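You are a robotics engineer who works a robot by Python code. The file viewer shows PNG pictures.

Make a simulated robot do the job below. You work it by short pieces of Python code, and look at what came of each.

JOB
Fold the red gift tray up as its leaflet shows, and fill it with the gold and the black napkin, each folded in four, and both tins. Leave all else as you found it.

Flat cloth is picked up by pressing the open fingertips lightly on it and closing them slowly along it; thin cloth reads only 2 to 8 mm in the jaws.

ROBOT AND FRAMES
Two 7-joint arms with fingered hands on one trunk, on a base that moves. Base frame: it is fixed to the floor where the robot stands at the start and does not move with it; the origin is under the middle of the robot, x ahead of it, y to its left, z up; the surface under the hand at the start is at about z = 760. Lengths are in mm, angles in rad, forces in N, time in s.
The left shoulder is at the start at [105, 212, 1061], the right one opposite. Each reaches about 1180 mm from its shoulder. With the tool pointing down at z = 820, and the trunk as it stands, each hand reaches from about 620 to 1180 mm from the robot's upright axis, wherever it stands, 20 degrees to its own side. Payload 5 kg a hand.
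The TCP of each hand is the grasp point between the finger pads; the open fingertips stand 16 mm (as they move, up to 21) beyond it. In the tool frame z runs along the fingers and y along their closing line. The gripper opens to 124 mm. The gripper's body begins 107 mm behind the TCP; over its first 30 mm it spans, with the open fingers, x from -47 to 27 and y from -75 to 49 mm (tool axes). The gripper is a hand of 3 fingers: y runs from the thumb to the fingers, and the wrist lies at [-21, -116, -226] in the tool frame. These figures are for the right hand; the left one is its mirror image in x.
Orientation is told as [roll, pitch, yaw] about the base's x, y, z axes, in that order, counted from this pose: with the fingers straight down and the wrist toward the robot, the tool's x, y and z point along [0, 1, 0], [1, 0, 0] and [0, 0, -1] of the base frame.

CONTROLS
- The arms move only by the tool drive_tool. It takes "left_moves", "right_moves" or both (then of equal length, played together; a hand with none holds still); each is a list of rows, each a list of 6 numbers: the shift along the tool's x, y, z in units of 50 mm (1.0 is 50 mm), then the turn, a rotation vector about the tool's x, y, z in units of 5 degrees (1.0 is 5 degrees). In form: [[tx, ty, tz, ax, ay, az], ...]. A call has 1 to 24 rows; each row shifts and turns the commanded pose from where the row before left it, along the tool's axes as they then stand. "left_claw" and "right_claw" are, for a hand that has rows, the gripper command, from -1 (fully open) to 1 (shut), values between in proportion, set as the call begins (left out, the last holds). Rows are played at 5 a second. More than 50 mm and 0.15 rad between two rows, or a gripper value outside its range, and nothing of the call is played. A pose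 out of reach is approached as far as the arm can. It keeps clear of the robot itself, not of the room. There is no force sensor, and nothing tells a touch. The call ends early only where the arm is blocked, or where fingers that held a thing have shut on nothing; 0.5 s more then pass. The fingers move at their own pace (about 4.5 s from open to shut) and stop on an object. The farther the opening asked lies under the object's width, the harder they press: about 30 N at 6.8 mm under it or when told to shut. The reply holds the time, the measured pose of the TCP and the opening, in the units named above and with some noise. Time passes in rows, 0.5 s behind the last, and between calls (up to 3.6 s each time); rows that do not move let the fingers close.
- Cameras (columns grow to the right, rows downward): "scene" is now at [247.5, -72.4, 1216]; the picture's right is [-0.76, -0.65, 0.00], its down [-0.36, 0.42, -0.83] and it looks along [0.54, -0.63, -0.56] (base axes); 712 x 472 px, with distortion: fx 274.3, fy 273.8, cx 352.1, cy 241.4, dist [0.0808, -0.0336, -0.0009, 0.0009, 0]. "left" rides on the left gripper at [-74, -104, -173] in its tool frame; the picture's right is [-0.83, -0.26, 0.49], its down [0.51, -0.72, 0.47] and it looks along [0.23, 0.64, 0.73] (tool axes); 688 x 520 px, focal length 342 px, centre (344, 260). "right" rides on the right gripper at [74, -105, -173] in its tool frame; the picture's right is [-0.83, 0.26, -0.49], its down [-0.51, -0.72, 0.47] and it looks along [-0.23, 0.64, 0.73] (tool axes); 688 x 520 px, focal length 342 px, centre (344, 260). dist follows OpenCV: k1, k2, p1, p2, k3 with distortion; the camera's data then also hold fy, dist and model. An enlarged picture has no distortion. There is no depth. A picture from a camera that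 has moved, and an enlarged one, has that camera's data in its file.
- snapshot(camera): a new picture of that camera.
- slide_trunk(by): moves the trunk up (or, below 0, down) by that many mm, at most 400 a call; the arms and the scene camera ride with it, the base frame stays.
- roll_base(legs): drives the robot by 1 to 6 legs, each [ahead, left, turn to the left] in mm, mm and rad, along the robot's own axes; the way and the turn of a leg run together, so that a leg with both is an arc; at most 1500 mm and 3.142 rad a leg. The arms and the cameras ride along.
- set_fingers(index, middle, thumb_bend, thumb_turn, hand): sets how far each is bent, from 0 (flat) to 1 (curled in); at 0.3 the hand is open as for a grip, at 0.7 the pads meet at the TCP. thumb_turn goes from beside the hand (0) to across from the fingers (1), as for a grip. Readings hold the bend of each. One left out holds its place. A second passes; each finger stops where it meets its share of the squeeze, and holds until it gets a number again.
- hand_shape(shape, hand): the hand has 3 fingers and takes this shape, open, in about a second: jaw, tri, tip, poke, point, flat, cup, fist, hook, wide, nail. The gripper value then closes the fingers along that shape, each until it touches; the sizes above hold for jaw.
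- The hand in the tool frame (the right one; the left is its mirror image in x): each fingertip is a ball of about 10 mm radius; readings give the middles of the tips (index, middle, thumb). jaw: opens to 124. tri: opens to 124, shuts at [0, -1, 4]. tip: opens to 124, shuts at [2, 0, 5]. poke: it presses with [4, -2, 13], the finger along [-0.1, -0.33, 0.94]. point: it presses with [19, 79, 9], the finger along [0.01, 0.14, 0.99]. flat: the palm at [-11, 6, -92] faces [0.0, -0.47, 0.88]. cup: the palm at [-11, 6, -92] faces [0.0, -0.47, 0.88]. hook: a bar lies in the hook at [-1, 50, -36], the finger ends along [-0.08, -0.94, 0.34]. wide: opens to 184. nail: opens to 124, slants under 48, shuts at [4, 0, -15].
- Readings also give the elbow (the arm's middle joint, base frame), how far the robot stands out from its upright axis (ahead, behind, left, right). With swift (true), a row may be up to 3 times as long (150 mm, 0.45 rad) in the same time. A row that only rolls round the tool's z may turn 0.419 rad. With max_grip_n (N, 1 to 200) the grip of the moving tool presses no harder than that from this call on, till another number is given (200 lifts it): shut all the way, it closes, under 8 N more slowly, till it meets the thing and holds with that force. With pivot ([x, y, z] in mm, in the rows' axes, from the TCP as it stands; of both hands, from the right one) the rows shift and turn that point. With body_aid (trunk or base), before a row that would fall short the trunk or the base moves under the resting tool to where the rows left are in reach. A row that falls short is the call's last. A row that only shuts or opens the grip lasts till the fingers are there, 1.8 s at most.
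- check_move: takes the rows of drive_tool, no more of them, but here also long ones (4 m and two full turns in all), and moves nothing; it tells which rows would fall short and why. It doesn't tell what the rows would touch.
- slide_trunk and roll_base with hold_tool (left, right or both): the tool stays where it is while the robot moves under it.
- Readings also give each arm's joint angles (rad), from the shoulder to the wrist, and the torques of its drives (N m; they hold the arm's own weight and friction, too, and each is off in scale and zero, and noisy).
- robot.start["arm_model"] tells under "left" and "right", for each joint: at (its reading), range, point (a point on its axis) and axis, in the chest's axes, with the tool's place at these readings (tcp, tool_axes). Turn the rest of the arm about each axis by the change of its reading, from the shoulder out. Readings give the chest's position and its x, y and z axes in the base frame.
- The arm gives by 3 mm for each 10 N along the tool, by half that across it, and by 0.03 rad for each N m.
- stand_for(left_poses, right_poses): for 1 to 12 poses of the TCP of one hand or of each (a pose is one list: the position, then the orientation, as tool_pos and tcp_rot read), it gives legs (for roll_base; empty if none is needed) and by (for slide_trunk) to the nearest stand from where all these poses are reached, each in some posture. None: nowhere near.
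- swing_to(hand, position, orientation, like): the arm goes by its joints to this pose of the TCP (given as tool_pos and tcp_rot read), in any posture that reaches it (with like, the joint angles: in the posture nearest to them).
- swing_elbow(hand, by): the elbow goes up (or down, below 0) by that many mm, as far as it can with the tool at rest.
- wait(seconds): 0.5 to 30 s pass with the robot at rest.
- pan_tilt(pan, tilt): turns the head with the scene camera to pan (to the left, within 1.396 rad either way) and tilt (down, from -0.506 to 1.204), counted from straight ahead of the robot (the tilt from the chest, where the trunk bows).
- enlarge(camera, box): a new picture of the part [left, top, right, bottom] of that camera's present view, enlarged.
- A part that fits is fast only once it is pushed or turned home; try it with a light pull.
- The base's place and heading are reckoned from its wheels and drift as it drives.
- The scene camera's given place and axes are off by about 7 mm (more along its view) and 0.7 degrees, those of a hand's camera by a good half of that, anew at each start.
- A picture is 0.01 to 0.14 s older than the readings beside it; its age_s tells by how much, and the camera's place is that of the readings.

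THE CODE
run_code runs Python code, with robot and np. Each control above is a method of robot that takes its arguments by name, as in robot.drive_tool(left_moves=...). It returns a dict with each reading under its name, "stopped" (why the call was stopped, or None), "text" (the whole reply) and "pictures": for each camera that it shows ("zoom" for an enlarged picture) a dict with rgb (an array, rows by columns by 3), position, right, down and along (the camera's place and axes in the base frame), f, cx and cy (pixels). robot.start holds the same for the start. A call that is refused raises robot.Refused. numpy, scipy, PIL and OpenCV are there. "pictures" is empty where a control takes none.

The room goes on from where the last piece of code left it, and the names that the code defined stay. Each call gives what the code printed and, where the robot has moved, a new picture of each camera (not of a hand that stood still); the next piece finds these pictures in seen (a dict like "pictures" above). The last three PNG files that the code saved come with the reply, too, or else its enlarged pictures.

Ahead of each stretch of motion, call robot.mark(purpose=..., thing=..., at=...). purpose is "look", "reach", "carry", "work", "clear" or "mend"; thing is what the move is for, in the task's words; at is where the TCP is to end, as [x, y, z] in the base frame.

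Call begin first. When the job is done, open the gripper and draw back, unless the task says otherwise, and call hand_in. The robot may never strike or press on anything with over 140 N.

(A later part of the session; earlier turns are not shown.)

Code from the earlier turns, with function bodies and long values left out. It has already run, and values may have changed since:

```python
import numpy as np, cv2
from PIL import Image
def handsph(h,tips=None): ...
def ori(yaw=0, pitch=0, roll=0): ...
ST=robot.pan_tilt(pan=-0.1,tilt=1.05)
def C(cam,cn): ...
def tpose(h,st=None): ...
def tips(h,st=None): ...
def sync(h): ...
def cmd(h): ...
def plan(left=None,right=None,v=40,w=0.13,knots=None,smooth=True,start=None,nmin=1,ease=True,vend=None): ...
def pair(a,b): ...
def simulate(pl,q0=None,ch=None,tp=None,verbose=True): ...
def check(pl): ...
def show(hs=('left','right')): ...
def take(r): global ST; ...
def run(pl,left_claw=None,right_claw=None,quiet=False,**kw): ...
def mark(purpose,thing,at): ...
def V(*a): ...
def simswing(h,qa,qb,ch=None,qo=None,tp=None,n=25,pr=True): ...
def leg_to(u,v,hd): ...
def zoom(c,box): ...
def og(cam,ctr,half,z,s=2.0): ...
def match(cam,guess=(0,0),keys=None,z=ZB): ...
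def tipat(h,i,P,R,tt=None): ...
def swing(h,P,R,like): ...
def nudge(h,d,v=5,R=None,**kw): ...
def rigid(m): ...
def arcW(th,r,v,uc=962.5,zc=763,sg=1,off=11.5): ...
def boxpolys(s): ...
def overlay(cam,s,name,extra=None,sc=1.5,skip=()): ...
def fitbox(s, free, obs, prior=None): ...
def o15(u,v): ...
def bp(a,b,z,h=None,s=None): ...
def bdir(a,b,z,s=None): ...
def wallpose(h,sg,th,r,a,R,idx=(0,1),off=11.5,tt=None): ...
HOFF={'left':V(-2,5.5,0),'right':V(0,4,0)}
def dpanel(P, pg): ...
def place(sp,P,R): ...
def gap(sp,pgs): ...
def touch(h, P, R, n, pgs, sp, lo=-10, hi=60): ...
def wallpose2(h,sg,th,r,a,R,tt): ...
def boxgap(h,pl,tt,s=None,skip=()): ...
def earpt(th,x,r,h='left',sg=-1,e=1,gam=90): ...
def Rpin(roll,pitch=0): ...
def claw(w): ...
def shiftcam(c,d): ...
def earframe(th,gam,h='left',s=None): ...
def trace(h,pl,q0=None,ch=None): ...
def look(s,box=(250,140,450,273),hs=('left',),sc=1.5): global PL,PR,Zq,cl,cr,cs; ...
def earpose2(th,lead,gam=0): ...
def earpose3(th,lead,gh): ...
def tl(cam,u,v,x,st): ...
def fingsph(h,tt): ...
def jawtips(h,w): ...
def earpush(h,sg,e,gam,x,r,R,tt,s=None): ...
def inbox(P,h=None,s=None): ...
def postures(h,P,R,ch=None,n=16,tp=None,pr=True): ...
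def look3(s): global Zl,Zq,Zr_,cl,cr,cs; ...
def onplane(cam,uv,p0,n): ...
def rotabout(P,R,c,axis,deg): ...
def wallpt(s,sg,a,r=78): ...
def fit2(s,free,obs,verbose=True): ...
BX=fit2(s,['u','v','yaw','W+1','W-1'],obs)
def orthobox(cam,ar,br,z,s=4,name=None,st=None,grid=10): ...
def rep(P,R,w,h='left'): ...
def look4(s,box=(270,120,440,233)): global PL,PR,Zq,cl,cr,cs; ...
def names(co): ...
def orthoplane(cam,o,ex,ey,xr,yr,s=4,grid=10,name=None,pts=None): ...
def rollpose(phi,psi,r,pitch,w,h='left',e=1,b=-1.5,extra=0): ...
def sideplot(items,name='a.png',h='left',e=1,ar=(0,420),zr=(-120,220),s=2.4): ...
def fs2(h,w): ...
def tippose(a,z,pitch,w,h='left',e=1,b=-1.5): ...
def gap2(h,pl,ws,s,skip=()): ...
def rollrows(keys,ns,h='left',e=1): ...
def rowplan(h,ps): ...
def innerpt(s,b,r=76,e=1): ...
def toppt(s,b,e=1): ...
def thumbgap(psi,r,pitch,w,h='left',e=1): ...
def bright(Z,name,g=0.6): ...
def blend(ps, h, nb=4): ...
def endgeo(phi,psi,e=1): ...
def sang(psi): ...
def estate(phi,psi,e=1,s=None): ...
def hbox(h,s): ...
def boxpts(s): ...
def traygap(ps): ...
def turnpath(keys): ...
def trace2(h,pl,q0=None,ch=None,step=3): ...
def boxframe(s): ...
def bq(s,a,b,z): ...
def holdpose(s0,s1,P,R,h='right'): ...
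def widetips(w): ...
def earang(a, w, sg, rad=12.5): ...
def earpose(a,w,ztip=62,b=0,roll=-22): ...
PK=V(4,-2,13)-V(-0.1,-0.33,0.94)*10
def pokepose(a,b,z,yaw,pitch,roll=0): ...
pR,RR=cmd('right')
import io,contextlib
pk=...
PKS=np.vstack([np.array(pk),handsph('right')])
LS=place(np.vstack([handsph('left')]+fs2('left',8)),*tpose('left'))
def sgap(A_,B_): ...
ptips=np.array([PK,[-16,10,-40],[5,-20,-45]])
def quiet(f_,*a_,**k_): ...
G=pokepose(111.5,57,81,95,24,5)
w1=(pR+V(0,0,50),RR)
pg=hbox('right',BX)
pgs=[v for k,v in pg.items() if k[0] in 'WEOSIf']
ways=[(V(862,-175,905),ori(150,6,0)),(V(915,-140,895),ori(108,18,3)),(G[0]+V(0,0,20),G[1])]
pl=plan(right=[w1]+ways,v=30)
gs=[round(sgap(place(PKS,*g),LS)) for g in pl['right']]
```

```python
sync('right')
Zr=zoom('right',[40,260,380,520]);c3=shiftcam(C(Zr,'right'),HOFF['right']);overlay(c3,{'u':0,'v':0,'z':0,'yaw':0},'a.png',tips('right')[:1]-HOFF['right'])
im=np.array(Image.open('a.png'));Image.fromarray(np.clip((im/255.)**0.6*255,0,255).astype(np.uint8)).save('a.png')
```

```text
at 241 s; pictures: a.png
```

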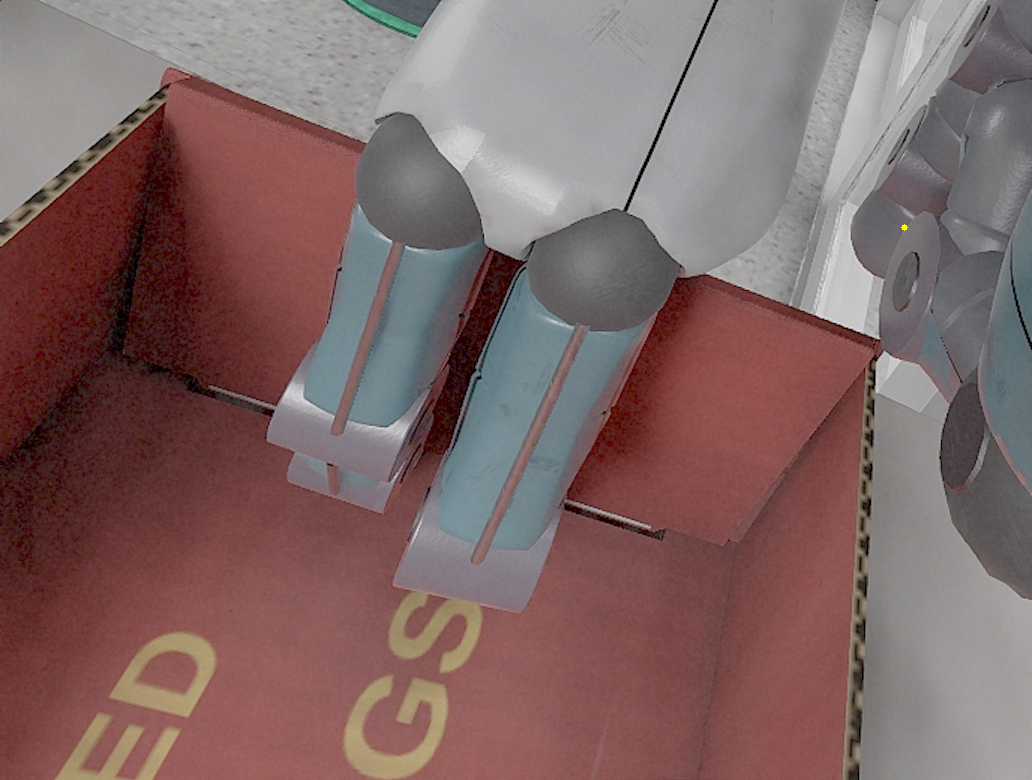

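```python
s=dict(BX,a1=20,a2=-10)
obs=[(c3,(166,90),lambda q:bq(q,114,-76.5,77.5)),(c3,(872,357),lambda q:bq(q,114,76.5,77.5)),(c3,(185,390),lambda q:bq(q,109.8,-57,0)),(c3,(662,541),lambda q:bq(q,109.8,57,0)),(c3,(0,235),lambda q:bq(q,q['a1'],-76.5,77.5)),(c3,(852,780),lambda q:bq(q,q['a2'],76.5,77.5))]
SR=fit2(s,['u','v','z','yaw','a1','a2'],obs)
def inb(s,P):
    o,ea,eb,ez=boxframe(s);return V((P-o)@ea,(P-o)@eb,(P-o)@ez)
tp_=tips('right')[0]-HOFF['right'];print(inb(SR,tp_).round(1),inb(BX,tp_).round(1))
print('seen tip',inb(SR,onplane(c3,o15(893,235),tp_,c3['along'])).round(1))
print('strip inner edge',inb(SR,onplane(c3,o15(800,322),bq(SR,110,0,0),boxframe(SR)[1])).round(1))
```

```text
{'u': np.float64(868.8), 'v': np.float64(-171.9), 'z': np.float64(760.6), 'yaw': np.float64(7.1), 'a1': np.float64(73.4), 'a2': np.float64(31.5)} [[0.0, 0.0], [0.3, 1.2], [-0.4, -0.9], [-1.0, -0.7], [0.3, 0.3], [0.7, 0.0]]
[114.1  63.3 115.7] [111.6  60.4 114.3]
seen tip [113.4  62.  113.4]
strip inner edge [110.   54.8  84.8]
at 241 s; pictures: none, as the robot has not moved
```

```python
pR,RR=cmd('right');o,ea,eb,ez=boxframe(SR)
P1=pR+ea*-2.3+eb*-5+ez*-19
mark('work','top of the second inner wall',P1+V(0,0,-10))
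ps=[(pR+(P1-pR)*f_,RR) for f_ in (0.3,0.7,1)]+[(P1+V(0,0,-d_),RR) for d_ in (3,6,8.5,11)]
run(rowplan('right',ps));show(('left',))
print(inb(SR,tips('right')[0]-HOFF['right']).round(1))
bright(zoom('right',[60,280,400,520]),'a.png',0.6)
bright(zoom('left',[330,180,480,320]),'b.png',0.6)
```

```text
right tcp [917.6 -52.2 856.5] off cmd [ 0.5 -0.3  4.4] [ 0.3  0.  -0.1] w 0.0 poke bend [0.71, 0.93, 1.0, 1.0]
   tips [[911.6, -50.2, 853.5], [937.3, -77.4, 905.4], [915.5, -76.8, 900.5]] tool [[5.6, 0.9, 4.2], [-13.3, -3.8, -56.7], [7.9, -4.3, -49.7]]
   q [1.26, 0.53, -1.49, 1.05, 2.47, -1.05, -1.61] tq [34.5, 6.1, 10.6, -0.4, 0.3, -0.2, 0.8] elbow [ 600. -432. 1170.] {'leaf': 39, 'table': 82, 'wall': 70}
t 242.9 between arms 15 stopped None
left tcp [849.4 -49.6 776.4] off cmd [-0.4 -1.7  3.2] [-0.5 -0.3 -0.2] w 13.6 jaw bend [0.7, 0.7, 0.67, 1.0]
   tips [[842.2, -64.0, 772.9], [865.9, -60.2, 774.9], [846.5, -37.9, 774.4]] tool [[-8.9, 13.4, 3.6], [15.0, 12.6, 1.7], [-1.5, -11.9, 1.9]]
   q [1.23, 0.49, -1.58, 1.41, 1.57, -0.7, -0.7] tq [36.2, -0.7, 15.9, 8.7, 0.2, 0.0, 0.2] elbow [ 602.  400. 1150.] {'leaf': 121, 'table': 3, 'wall': 183}
t 242.9 between arms 15 stopped None
[111.5  57.   89.9]
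at 243 s; pictures: scene, right, a.png, b.png
```

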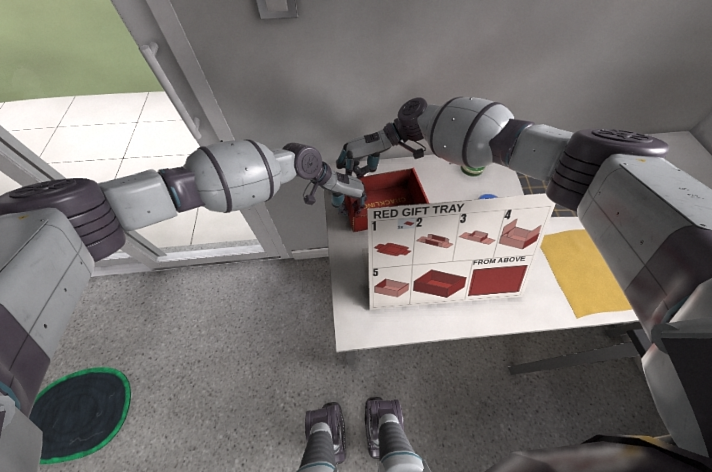

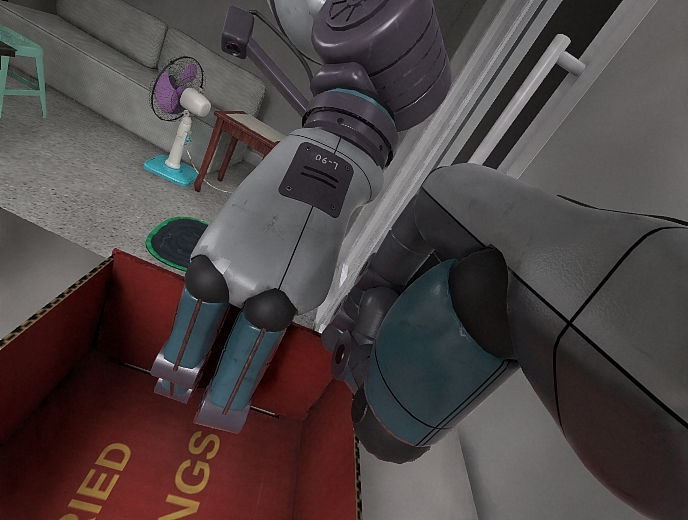

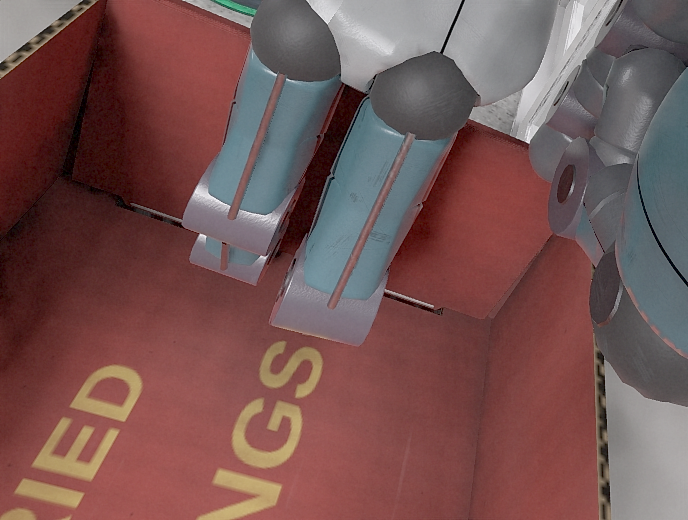

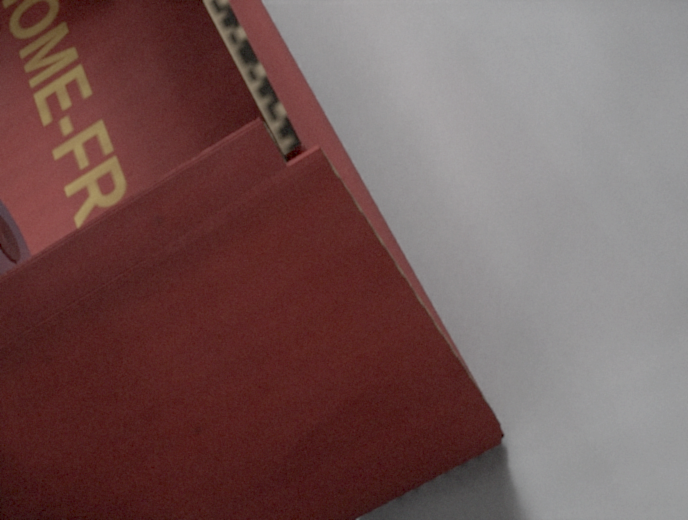

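```python
nudge('right',V(0,0,-5.5)+ea*-1,v=1.5);show(('left',))
print(inb(SR,tips('right')[0]-HOFF['right']).round(1))
bright(zoom('right',[90,320,310,460]),'a.png',0.6)
bright(zoom('left',[330,180,480,320]),'b.png',0.6)
```

```text
right tcp [917.3 -53.6 855.5] off cmd [ 0.  -0.7  8.9] [ 0.6 -0.1  0. ] w 0.0 poke bend [0.7, 0.93, 1.0, 1.0]
   tips [[912.2, -49.9, 853.0], [936.9, -79.0, 904.3], [915.1, -78.5, 899.4]] tool [[4.5, 2.6, 4.3], [-13.3, -3.8, -56.7], [7.9, -4.3, -49.7]]
   q [1.26, 0.53, -1.48, 1.04, 2.47, -1.06, -1.62] tq [27.8, 6.6, 5.5, -3.6, -1.8, 1.0, 0.5] elbow [ 599. -431. 1168.] {'leaf': 37, 'table': 82, 'wall': 70}
t 244.1 between arms 16 stopped None
left tcp [849.2 -49.3 776.2] off cmd [-0.6 -1.4  3. ] [-0.5 -0.3 -0.1] w 13.4 jaw bend [0.7, 0.7, 0.67, 1.0]
   tips [[842.1, -63.7, 772.7], [865.7, -59.9, 774.7], [846.2, -37.7, 774.2]] tool [[-8.9, 13.4, 3.6], [15.0, 12.6, 1.7], [-1.5, -11.9, 1.9]]
   q [1.23, 0.49, -1.58, 1.41, 1.57, -0.7, -0.7] tq [35.8, -1.2, 14.7, 9.2, 0.5, -0.3, 0.3] elbow [ 602.  400. 1150.] {'leaf': 119, 'table': 1, 'wall': 184}
t 244.1 between arms 16 stopped None
[111.7  57.7  89.5]
at 244 s; pictures: scene, a.png, b.png
```

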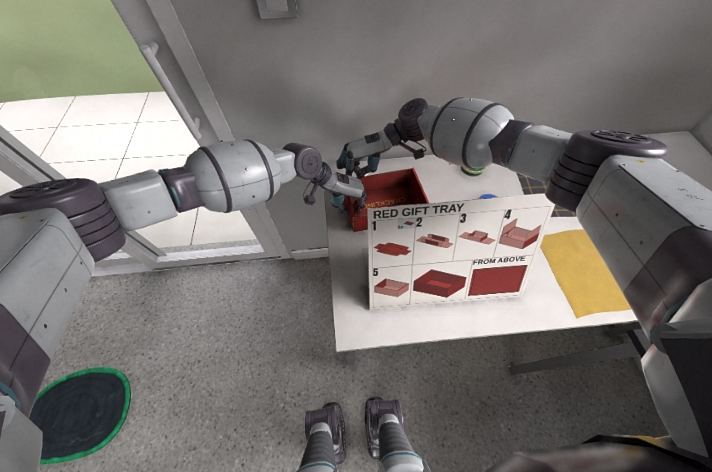

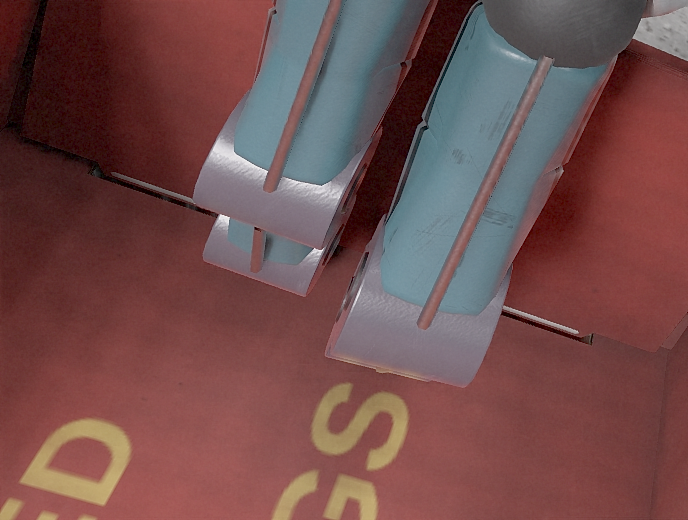

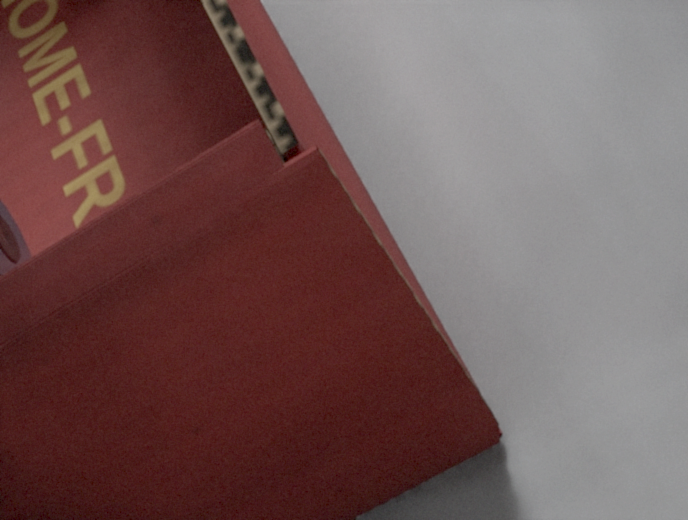

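```python
p,R=cmd('left')
P=p+V(0,0,9)+bdir(-2,0,0)
mark('clear','second inner wall of the red gift tray',P)
ps=[(p+(P-p)*f_,R) for f_ in (0.2,0.35,0.5,0.75,1)]
run(rowplan('left',ps),left_claw=claw(32));show(('right',))
print(inb(SR,tips('right')[0]-HOFF['right']).round(1))
bright(zoom('right',[90,320,310,460]),'a.png',0.6)
bright(zoom('left',[330,180,480,320]),'b.png',0.6)
```

```text
left tcp [849.  -50.9 781.6] off cmd [-0.9 -1.  -0.6] [-0.3 -0.1 -0. ] w 30.8 jaw bend [0.6, 0.6, 0.6, 1.0]
   tips [[843.5, -77.0, 776.4], [868.3, -73.4, 776.8], [845.4, -24.4, 777.6]] tool [[-8.8, 25.2, 5.3], [16.3, 24.8, 5.0], [-0.3, -26.7, 3.9]]
   q [1.24, 0.49, -1.58, 1.42, 1.56, -0.7, -0.69] tq [43.6, -1.2, 20.2, 10.0, 0.2, 1.0, 0.1] elbow [ 603.  400. 1152.] {'leaf': 119, 'table': 5, 'wall': 184}
t 246.3 between arms 17 stopped None
right tcp [917.5 -53.4 854.8] off cmd [ 0.3 -0.5  8.2] [ 0.6 -0.1  0.1] w 0.0 poke bend [0.7, 0.93, 1.0, 1.0]
   tips [[912.5, -49.7, 852.3], [937.2, -78.8, 903.6], [915.7, -79.4, 898.6]] tool [[4.5, 2.6, 4.3], [-13.3, -3.8, -56.7], [7.7, -5.4, -50.1]]
   q [1.26, 0.53, -1.48, 1.04, 2.47, -1.06, -1.62] tq [31.1, 6.4, 8.4, -3.0, -1.1, 0.9, 0.5] elbow [ 599. -431. 1168.] {'leaf': 37, 'table': 80, 'wall': 70}
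t 246.3 between arms 17 stopped None
[111.9  57.9  88.8]
at 246 s; pictures: scene, left, a.png, b.png
```

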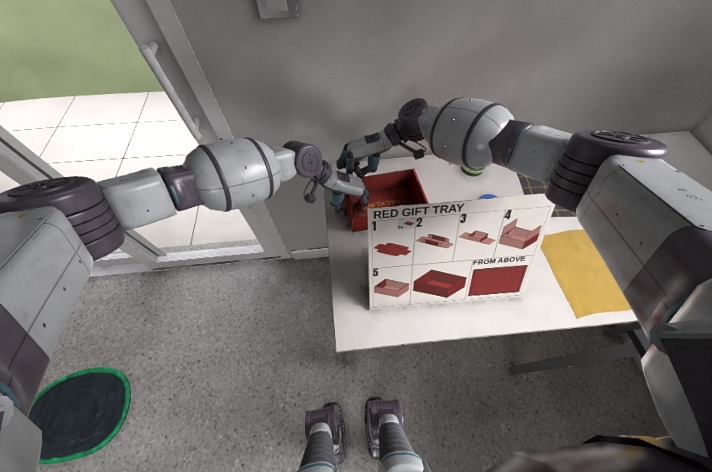

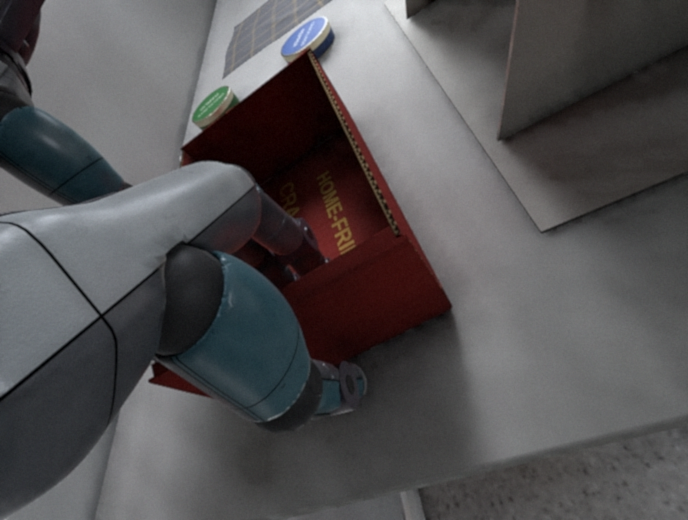

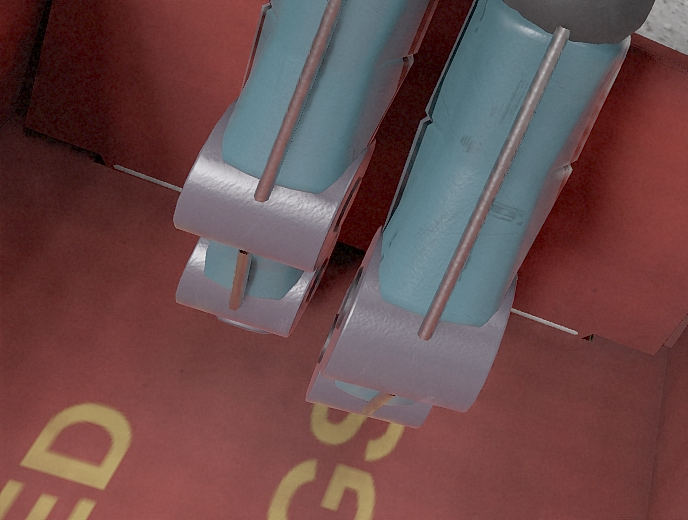

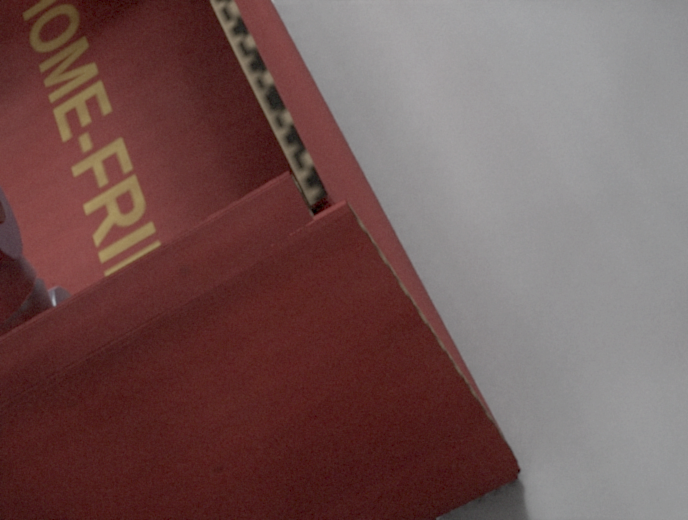

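```python
mark('clear','top of the second inner wall',cmd('right')[0]+V(0,0,24))
p,R=cmd('right')
run(rowplan('right',[(p+V(0,0,d_),R) for d_ in (4,8,12,18,26)]))
bright(zoom('right',[90,320,310,460]),'a.png',0.6)
bright(zoom('left',[330,180,480,320]),'b.png',0.6)
```

```text
right tcp [917.9 -53.4 872.1] off cmd [ 0.6 -0.5 -0.5] [ 0.1  0.  -0. ] w 0.0 poke bend [0.71, 0.93, 1.0, 1.0]
   tips [[913.9, -51.0, 869.9], [937.5, -78.4, 921.0], [915.5, -77.8, 916.1]] tool [[3.5, 1.5, 3.4], [-13.3, -3.8, -56.7], [8.1, -4.3, -49.5]]
   q [1.28, 0.56, -1.48, 1.09, 2.44, -1.05, -1.57] tq [41.2, 6.8, 16.0, -0.2, 1.9, -0.8, 0.9] elbow [ 599. -441. 1177.] {'leaf': 46, 'table': 98, 'wall': 69}
t 248.1 between arms 15 stopped None
at 248 s; pictures: scene, right, a.png, b.png
```

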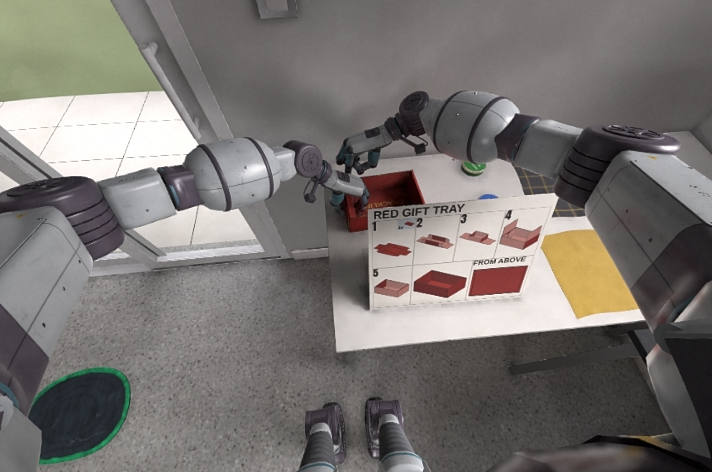

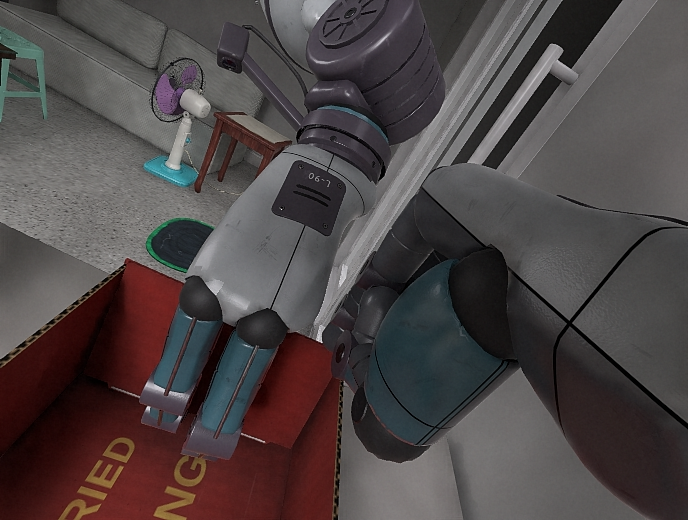

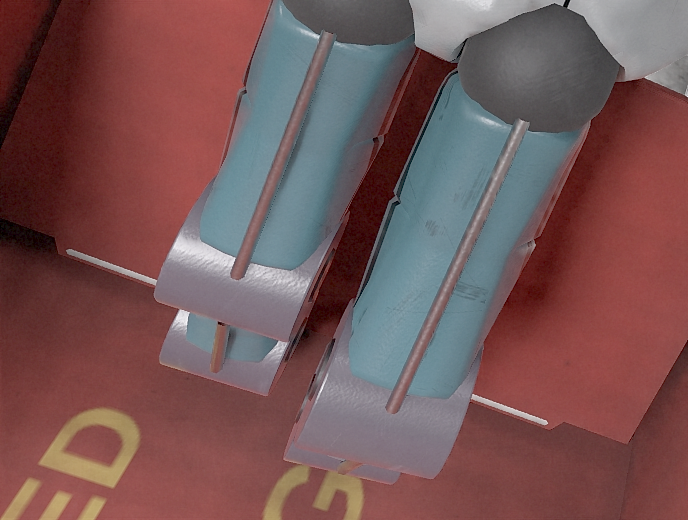

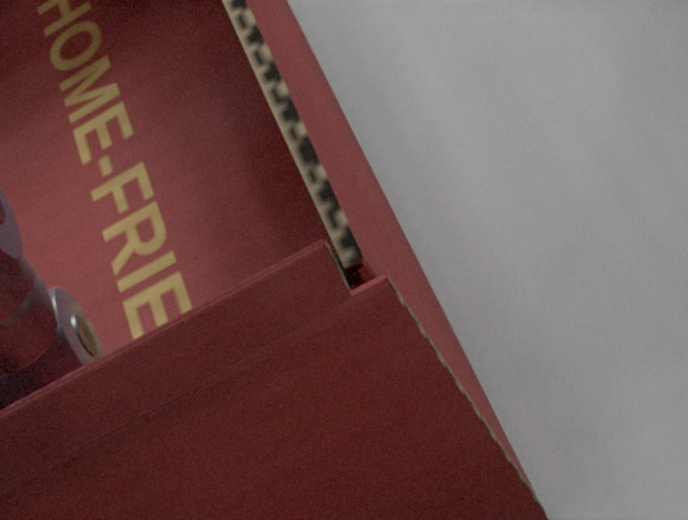

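```python
p,R=cmd('left')
ps=[(p+V(0,0,-3)*f_+bdir(3,0,0)*f_,R) for f_ in (0.3,0.6,0.8,1,1,1,1)]
mark('mend','second inner wall of the red gift tray',ps[-1][0])
try: run(rowplan('left',ps),left_claw=1,max_grip_n=13)
except RuntimeError as e_: print(e_);sync('left');sync('right')
Zr=zoom('right',[40,240,380,500]);c3=shiftcam(C(Zr,'right'),HOFF['right']);overlay(c3,{'u':0,'v':0,'z':0,'yaw':0},'a.png',tips('right')[:1]-HOFF['right'])
im=np.array(Image.open('a.png'));Image.fromarray(np.clip((im/255.)**0.6*255,0,255).astype(np.uint8)).save('a.png')
bright(zoom('left',[330,180,480,320]),'b.png',0.6)
```

```text
left tcp [848.9 -47.4 778.1] off cmd [-0.8 -0.5 -1.1] [-0.3 -0.   0. ] w 12.0 jaw bend [0.69, 0.67, 0.67, 1.0]
   tips [[842.5, -60.8, 773.8], [866.7, -60.2, 774.8], [847.6, -35.9, 775.8]] tool [[-8.0, 12.4, 4.4], [16.1, 14.9, 3.4], [0.2, -11.6, 2.2]]
   q [1.23, 0.5, -1.58, 1.42, 1.56, -0.7, -0.69] tq [43.4, -1.4, 20.6, 9.6, 0.4, 0.9, 0.1] elbow [ 601.  403. 1151.] {'leaf': 122, 'table': 3, 'wall': 183}
t 250.7 between arms 15 stopped None
at 251 s; pictures: scene, left, a.png, b.png
```

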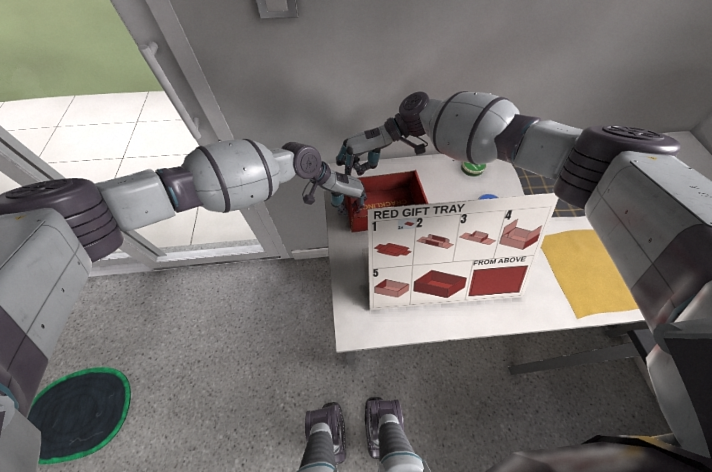

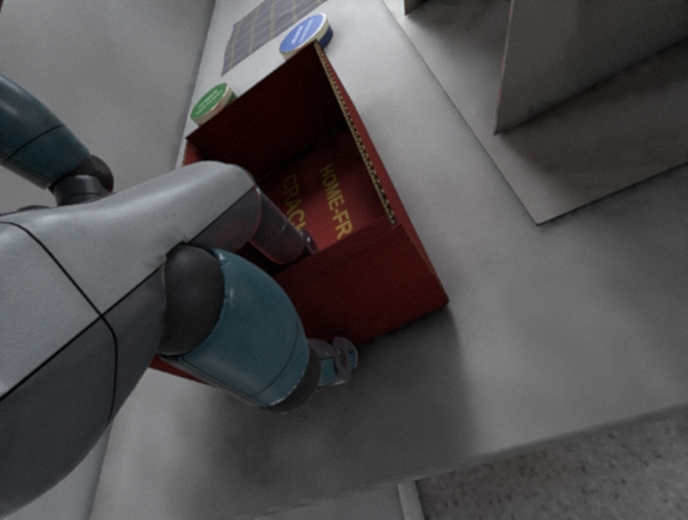

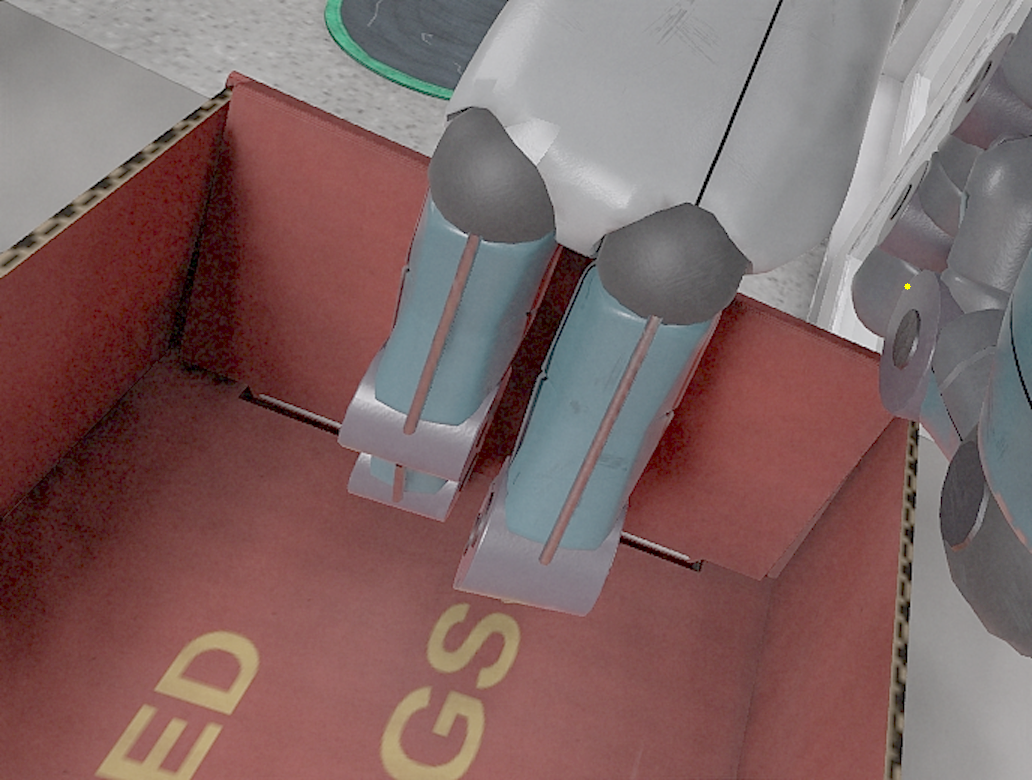

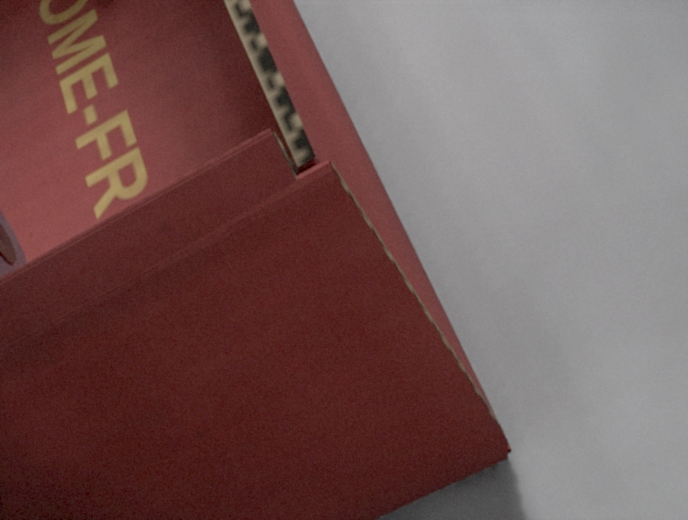

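```python
s=dict(SR)
obs=[(c3,(229,92),lambda q:bq(q,114,-76.5,77.5)),(c3,(238,398),lambda q:bq(q,109.8,-57,0)),(c3,(700,572),lambda q:bq(q,109.8,57,0)),(c3,(0,266),lambda q:bq(q,q['a1'],-76.5,77.5)),(c3,(895,780),lambda q:bq(q,q['a2'],76.5,77.5)),(c3,(913,425),lambda q:bq(q,q['a3'],76.5,77.5))]
s['a3']=95;SR=fit2(s,['u','v','z','yaw','a1','a2','a3'],obs)
tp_=tips('right')[0]-HOFF['right'];t0=inb(SR,tp_);print(t0.round(1))
o,ea,eb,ez=boxframe(SR)
print('strip inner edge',inb(SR,onplane(c3,o15(820,331),bq(SR,110,0,0),ea)).round(1))
pR,RR=cmd('right')
P1=pR+ea*(109.8-t0[0])+eb*(55-t0[1])+V(0,0,95-t0[2])
mark('work','top of the second inner wall',P1+V(0,0,-19))
ps=[(pR+(P1-pR)*f_,RR) for f_ in (0.5,1)]+[(P1+V(0,0,-d_),RR) for d_ in (4,8,11,14,17,19.5)]
print(round(sgap(place(PKS,*ps[-3]),place(np.vstack([handsph('left')]+fs2('left',8)),*tpose('left')))))
run(rowplan('right',ps));show(('left',))
print(inb(SR,tips('right')[0]-HOFF['right']).round(1))
bright(zoom('right',[90,320,310,460]),'a.png',0.6)
bright(zoom('left',[330,180,480,320]),'b.png',0.6)
```

```text
{'u': np.float64(862.1), 'v': np.float64(-171.6), 'z': np.float64(761.9), 'yaw': np.float64(4.1), 'a1': np.float64(60.3), 'a2': np.float64(34.6), 'a3': np.float64(105.3)} [[0.5, -0.2], [-0.8, -0.7], [-1.2, 0.2], [0.4, 0.6], [0.3, 0.0], [0.7, 0.0]]
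[113.   59.  104.2]
strip inner edge [110.   48.1  86.4]
7
right tcp [912.6 -55.7 854.9] off cmd [-0.8  0.7 11. ] [ 1.  -0.1  0.1] w 0.0 poke bend [0.7, 0.93, 1.0, 1.0]
   tips [[908.4, -52.4, 853.0], [932.3, -81.5, 903.4], [910.5, -82.4, 898.2]] tool [[3.7, 2.4, 3.6], [-13.3, -3.8, -56.7], [8.0, -5.8, -49.9]]
   q [1.25, 0.54, -1.48, 1.06, 2.47, -1.06, -1.62] tq [24.4, 8.4, 3.0, -5.4, -3.4, 1.7, 0.2] elbow [ 597. -435. 1167.] {'leaf': 33, 'table': 82, 'wall': 74}
t 252.8 between arms 14 stopped None
left tcp [847.  -48.  777.5] off cmd [-2.6 -1.1 -1.7] [-0.3 -0.2  0. ] w 9.6 jaw bend [0.69, 0.68, 0.68, 1.0]
   tips [[840.7, -61.3, 773.1], [864.4, -59.7, 773.3], [846.8, -36.2, 774.2]] tool [[-8.0, 12.4, 4.4], [15.7, 13.8, 4.3], [1.3, -11.7, 3.2]]
   q [1.23, 0.5, -1.58, 1.42, 1.57, -0.7, -0.69] tq [42.7, -1.4, 20.0, 11.5, 0.9, 0.5, 0.4] elbow [ 601.  402. 1150.] {'leaf': 118, 'table': 2, 'wall': 186}
t 252.8 between arms 14 stopped None
[111.7  54.5  88.1]
at 253 s; pictures: scene, right, a.png, b.png
```

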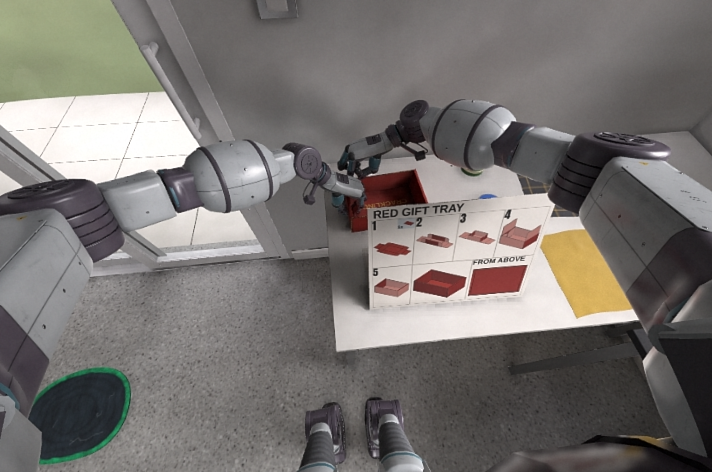

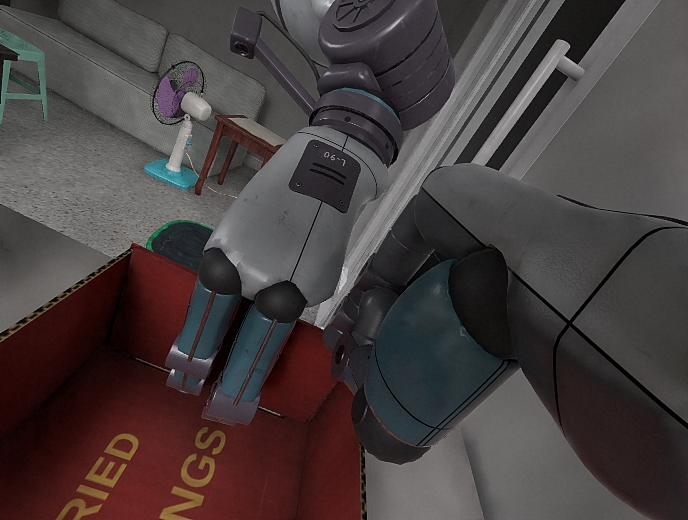

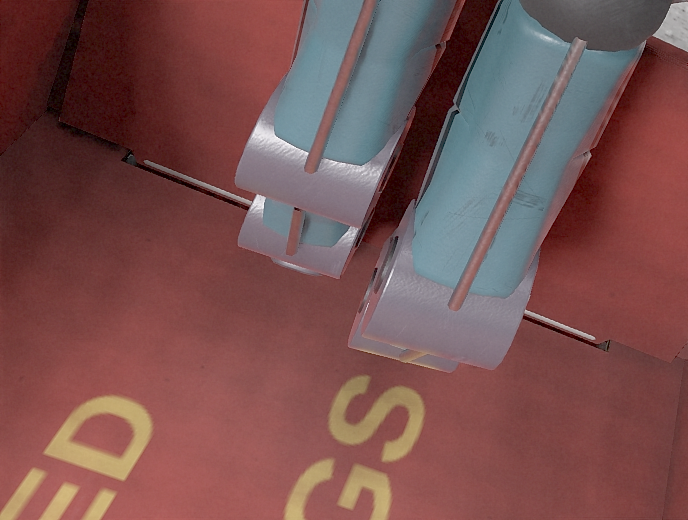

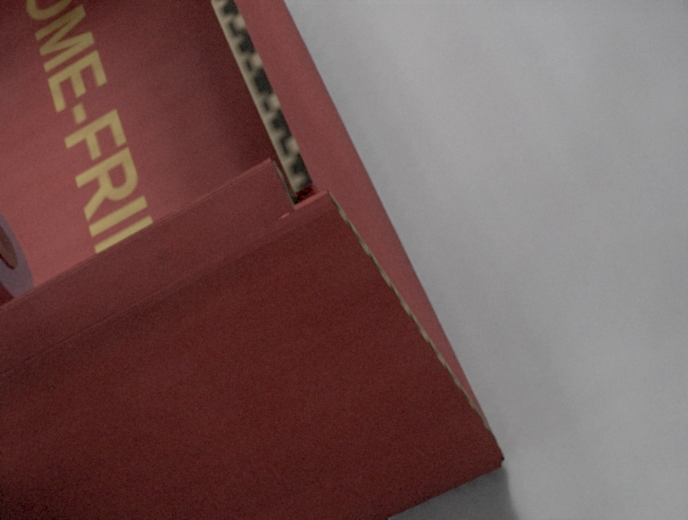

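```python
def avgzoom(c_,box,n=8,g=0.45,name='a.png',gain=1):
    im=np.mean([zoom(c_,box)['rgb'].astype(float) for _ in range(n)],0)
    Image.fromarray(np.clip((im*gain/255.)**g*255,0,255).astype(np.uint8)).save(name)
avgzoom('left',[245,100,360,190],name='a.png',gain=2)
avgzoom('scene',[400,170,435,205],name='b.png',gain=1.5)
avgzoom('right',[245,385,320,440],n=3,name='c.png',g=0.6)
```

```text
at 253 s; pictures: a.png, b.png, c.png
```

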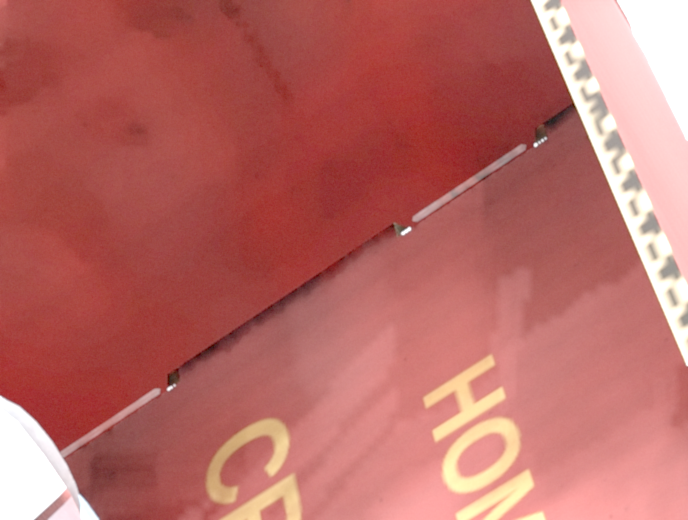

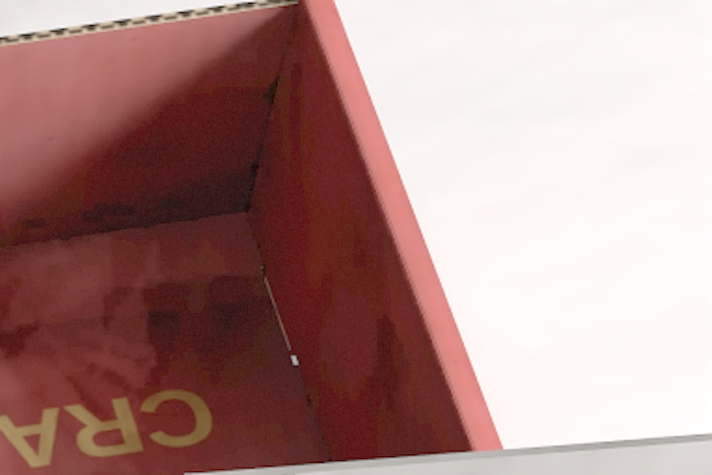

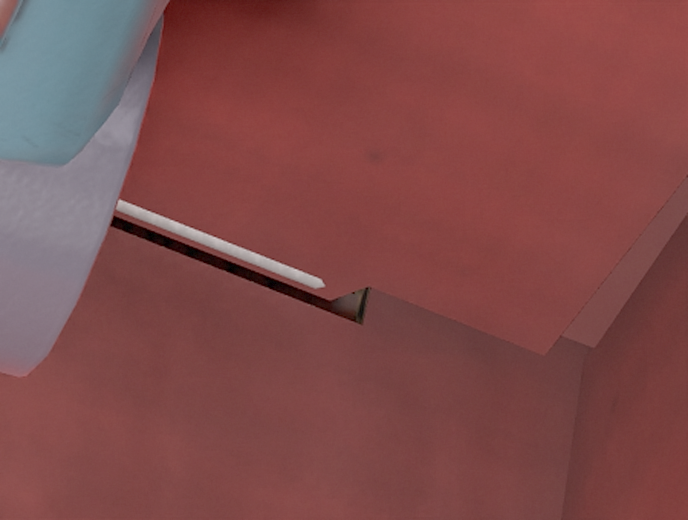

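```python
Zr=zoom('right',[0,230,384,520]);c3=shiftcam(C(Zr,'right'),HOFF['right'])
im=np.mean([zoom('right',[0,230,384,520])['rgb'].astype(float) for _ in range(3)],0)
Image.fromarray(np.clip((im/255.)**0.5*255,0,255).astype(np.uint8)).resize((1032,780),Image.BICUBIC).save('a.png')
avgzoom('right',[100,235,170,288],n=3,name='b.png',g=0.6)
avgzoom('left',[370,205,420,243],n=6,name='c.png',g=0.6,gain=1.3)
```

```text
at 253 s; pictures: a.png, b.png, c.png
```

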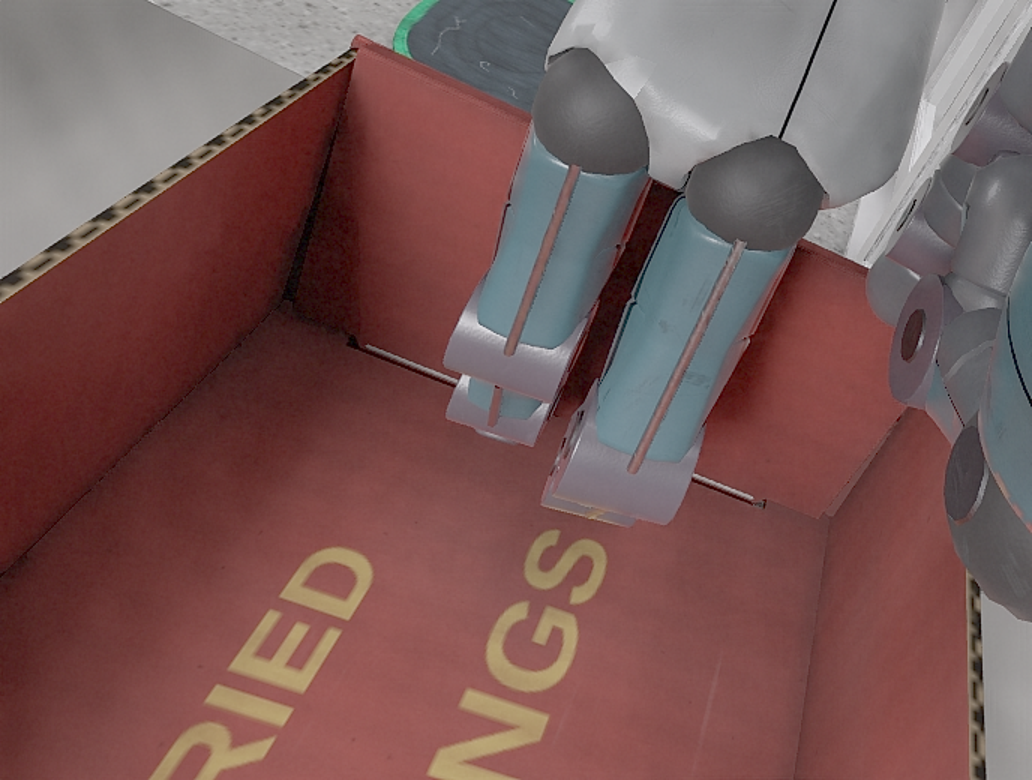

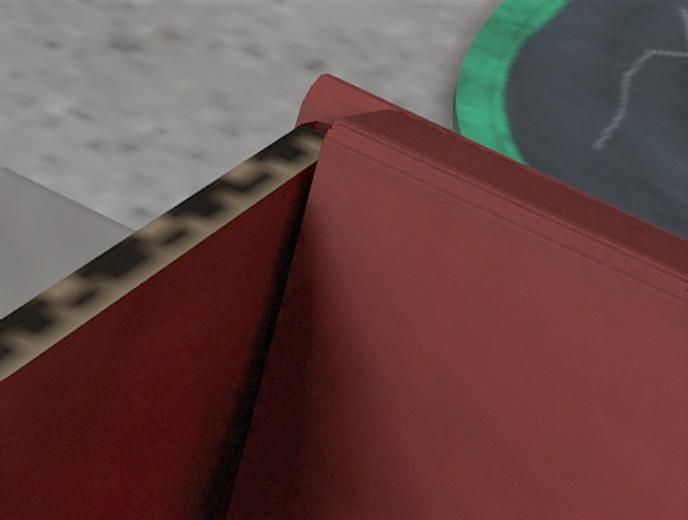

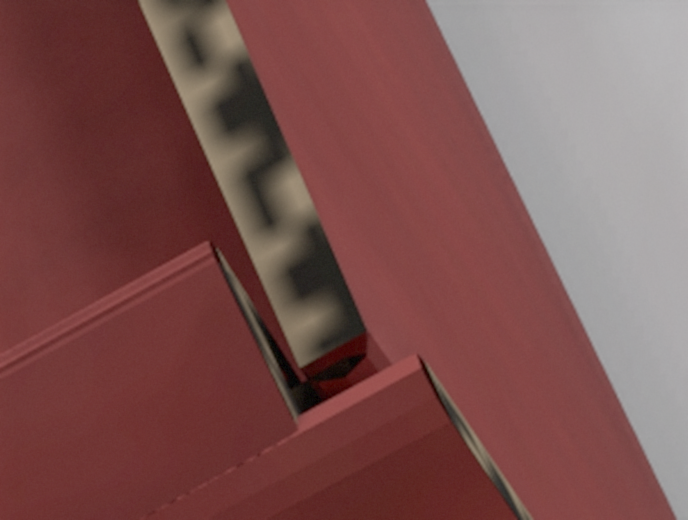

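```python
s=dict(SR,a1=110,a2=30,a3=110,a4=40,a5=60,a6=60,a7=30,bn=-76.5,bf=76.5,hw=75.25)
obs=[(c3,(282,303),lambda q:bq(q,q['a1'],-q['hw'],0)),(c3,(0,580),lambda q:bq(q,q['a2'],-q['hw'],0)),(c3,(830,520),lambda q:bq(q,q['a3'],q['hw'],0)),(c3,(795,780),lambda q:bq(q,q['a4'],q['hw'],0)),
(c3,(347,342),lambda q:bq(q,109.8,-57,0)),(c3,(765,507),lambda q:bq(q,109.8,57,0)),(c3,(354,55),lambda q:bq(q,113,q['bn'],77.5)),(c3,(0,289),lambda q:bq(q,q['a5'],q['bn'],77.5)),(c3,(975,585),lambda q:bq(q,q['a6'],q['bf'],77.5)),(c3,(980,780),lambda q:bq(q,q['a7'],q['bf'],77.5))]
s2=fit2(s,['u','v','z','yaw','a1','a2','a3','a4','a5','a6','a7','bn','bf'],obs)
print(inb(s2,tips('right')[0]-HOFF['right']).round(1))
print('inner wall corner',inb(s2,onplane(c3,o15(822,517),bq(s2,111,0,0),boxframe(s2)[1])).round(1),inb(s2,onplane(c3,o15(293,313),bq(s2,111,0,0),boxframe(s2)[1])).round(1),'top',inb(s2,onplane(c3,o15(360,52),bq(s2,110,0,0),boxframe(s2)[1])).round(1))
```

```text
{'u': np.float64(862.1), 'v': np.float64(-172.8), 'z': np.float64(764.2), 'yaw': np.float64(3.9), 'a1': np.float64(112.7), 'a2': np.float64(39.7), 'a3': np.float64(114.4), 'a4': np.float64(50.6), 'a5': np.float64(34.8), 'a6': np.float64(49.9), 'a7': np.float64(18.8), 'bn': np.float64(-76.7), 'bf': np.float64(75.0)} [[-0.4, -0.4], [0.3, 0.3], [0.0, 0.0], [-0.9, -0.1], [0.2, -0.6], [0.8, 1.0], [-0.7, -1.3], [0.7, 0.9], [0.3, -0.0], [-0.2, 0.0]]
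[113.1  54.1  85.8]
inner wall corner [111.   71.2   4. ] [ 1.11e+02 -7.12e+01  1.00e-01] top [110.  -73.7  80.3]
at 253 s; pictures: none, as the robot has not moved
```

```python
o,ea,eb,ez=boxframe(s2);pR,RR=cmd('right')
off=[(0,0,7),(-1,1,13),(-5,3.5,14),(-5.5,4,10),(-5.5,4,6),(-5.5,4,3),(-5.5,4,0),(-5.5,4,-2.5)]
ps=[(pR+ea*a_+eb*b_+V(0,0,z_),RR) for a_,b_,z_ in off]
mark('work','top of the second inner wall',ps[-1][0])
run(rowplan('right',ps));show(('left',))
print(inb(s2,tips('right')[0]-HOFF['right']).round(1))
avgzoom('right',[235,375,310,430],n=2,name='a.png',g=0.6)
avgzoom('left',[370,205,420,243],n=4,name='c.png',g=0.6,gain=1.3)
avgzoom('right',[250,280,400,393],n=2,name='b.png',g=0.6)
```

```text
right tcp [917.7 -61.7 841.2] off cmd [-0.1 -0.1 -0.2] [ 0.1 -0.1 -0. ] w 0.0 poke bend [0.71, 0.93, 1.0, 1.0]
   tips [[912.3, -59.8, 838.9], [937.3, -86.8, 890.2], [915.5, -87.7, 884.9]] tool [[5.1, 1.1, 3.5], [-13.3, -3.8, -56.7], [8.0, -5.8, -49.9]]
   q [1.24, 0.54, -1.46, 1.03, 2.44, -1.07, -1.62] tq [40.9, 5.7, 14.9, -0.5, 1.9, -0.7, 1.0] elbow [ 597. -432. 1160.] {'leaf': 30, 'table': 68, 'wall': 70}
t 254.9 between arms 16 stopped None
left tcp [849.1 -48.1 779.6] off cmd [-0.6 -1.2  0.4] [-0.3 -0.   0. ] w 10.8 jaw bend [0.7, 0.69, 0.68, 1.0]
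   tips [[843.2, -60.6, 775.2], [865.8, -59.4, 777.1], [847.5, -35.9, 776.3]] tool [[-7.4, 11.7, 4.5], [15.1, 13.4, 2.6], [0.0, -12.3, 3.2]]
   q [1.24, 0.5, -1.58, 1.43, 1.56, -0.71, -0.69] tq [43.0, -1.4, 20.7, 10.1, 0.5, 1.0, 0.1] elbow [ 602.  403. 1151.] {'leaf': 122, 'table': 4, 'wall': 183}
t 254.9 between arms 16 stopped None
[105.4  57.4  71.7]
at 255 s; pictures: scene, right, a.png, c.png, b.png
```

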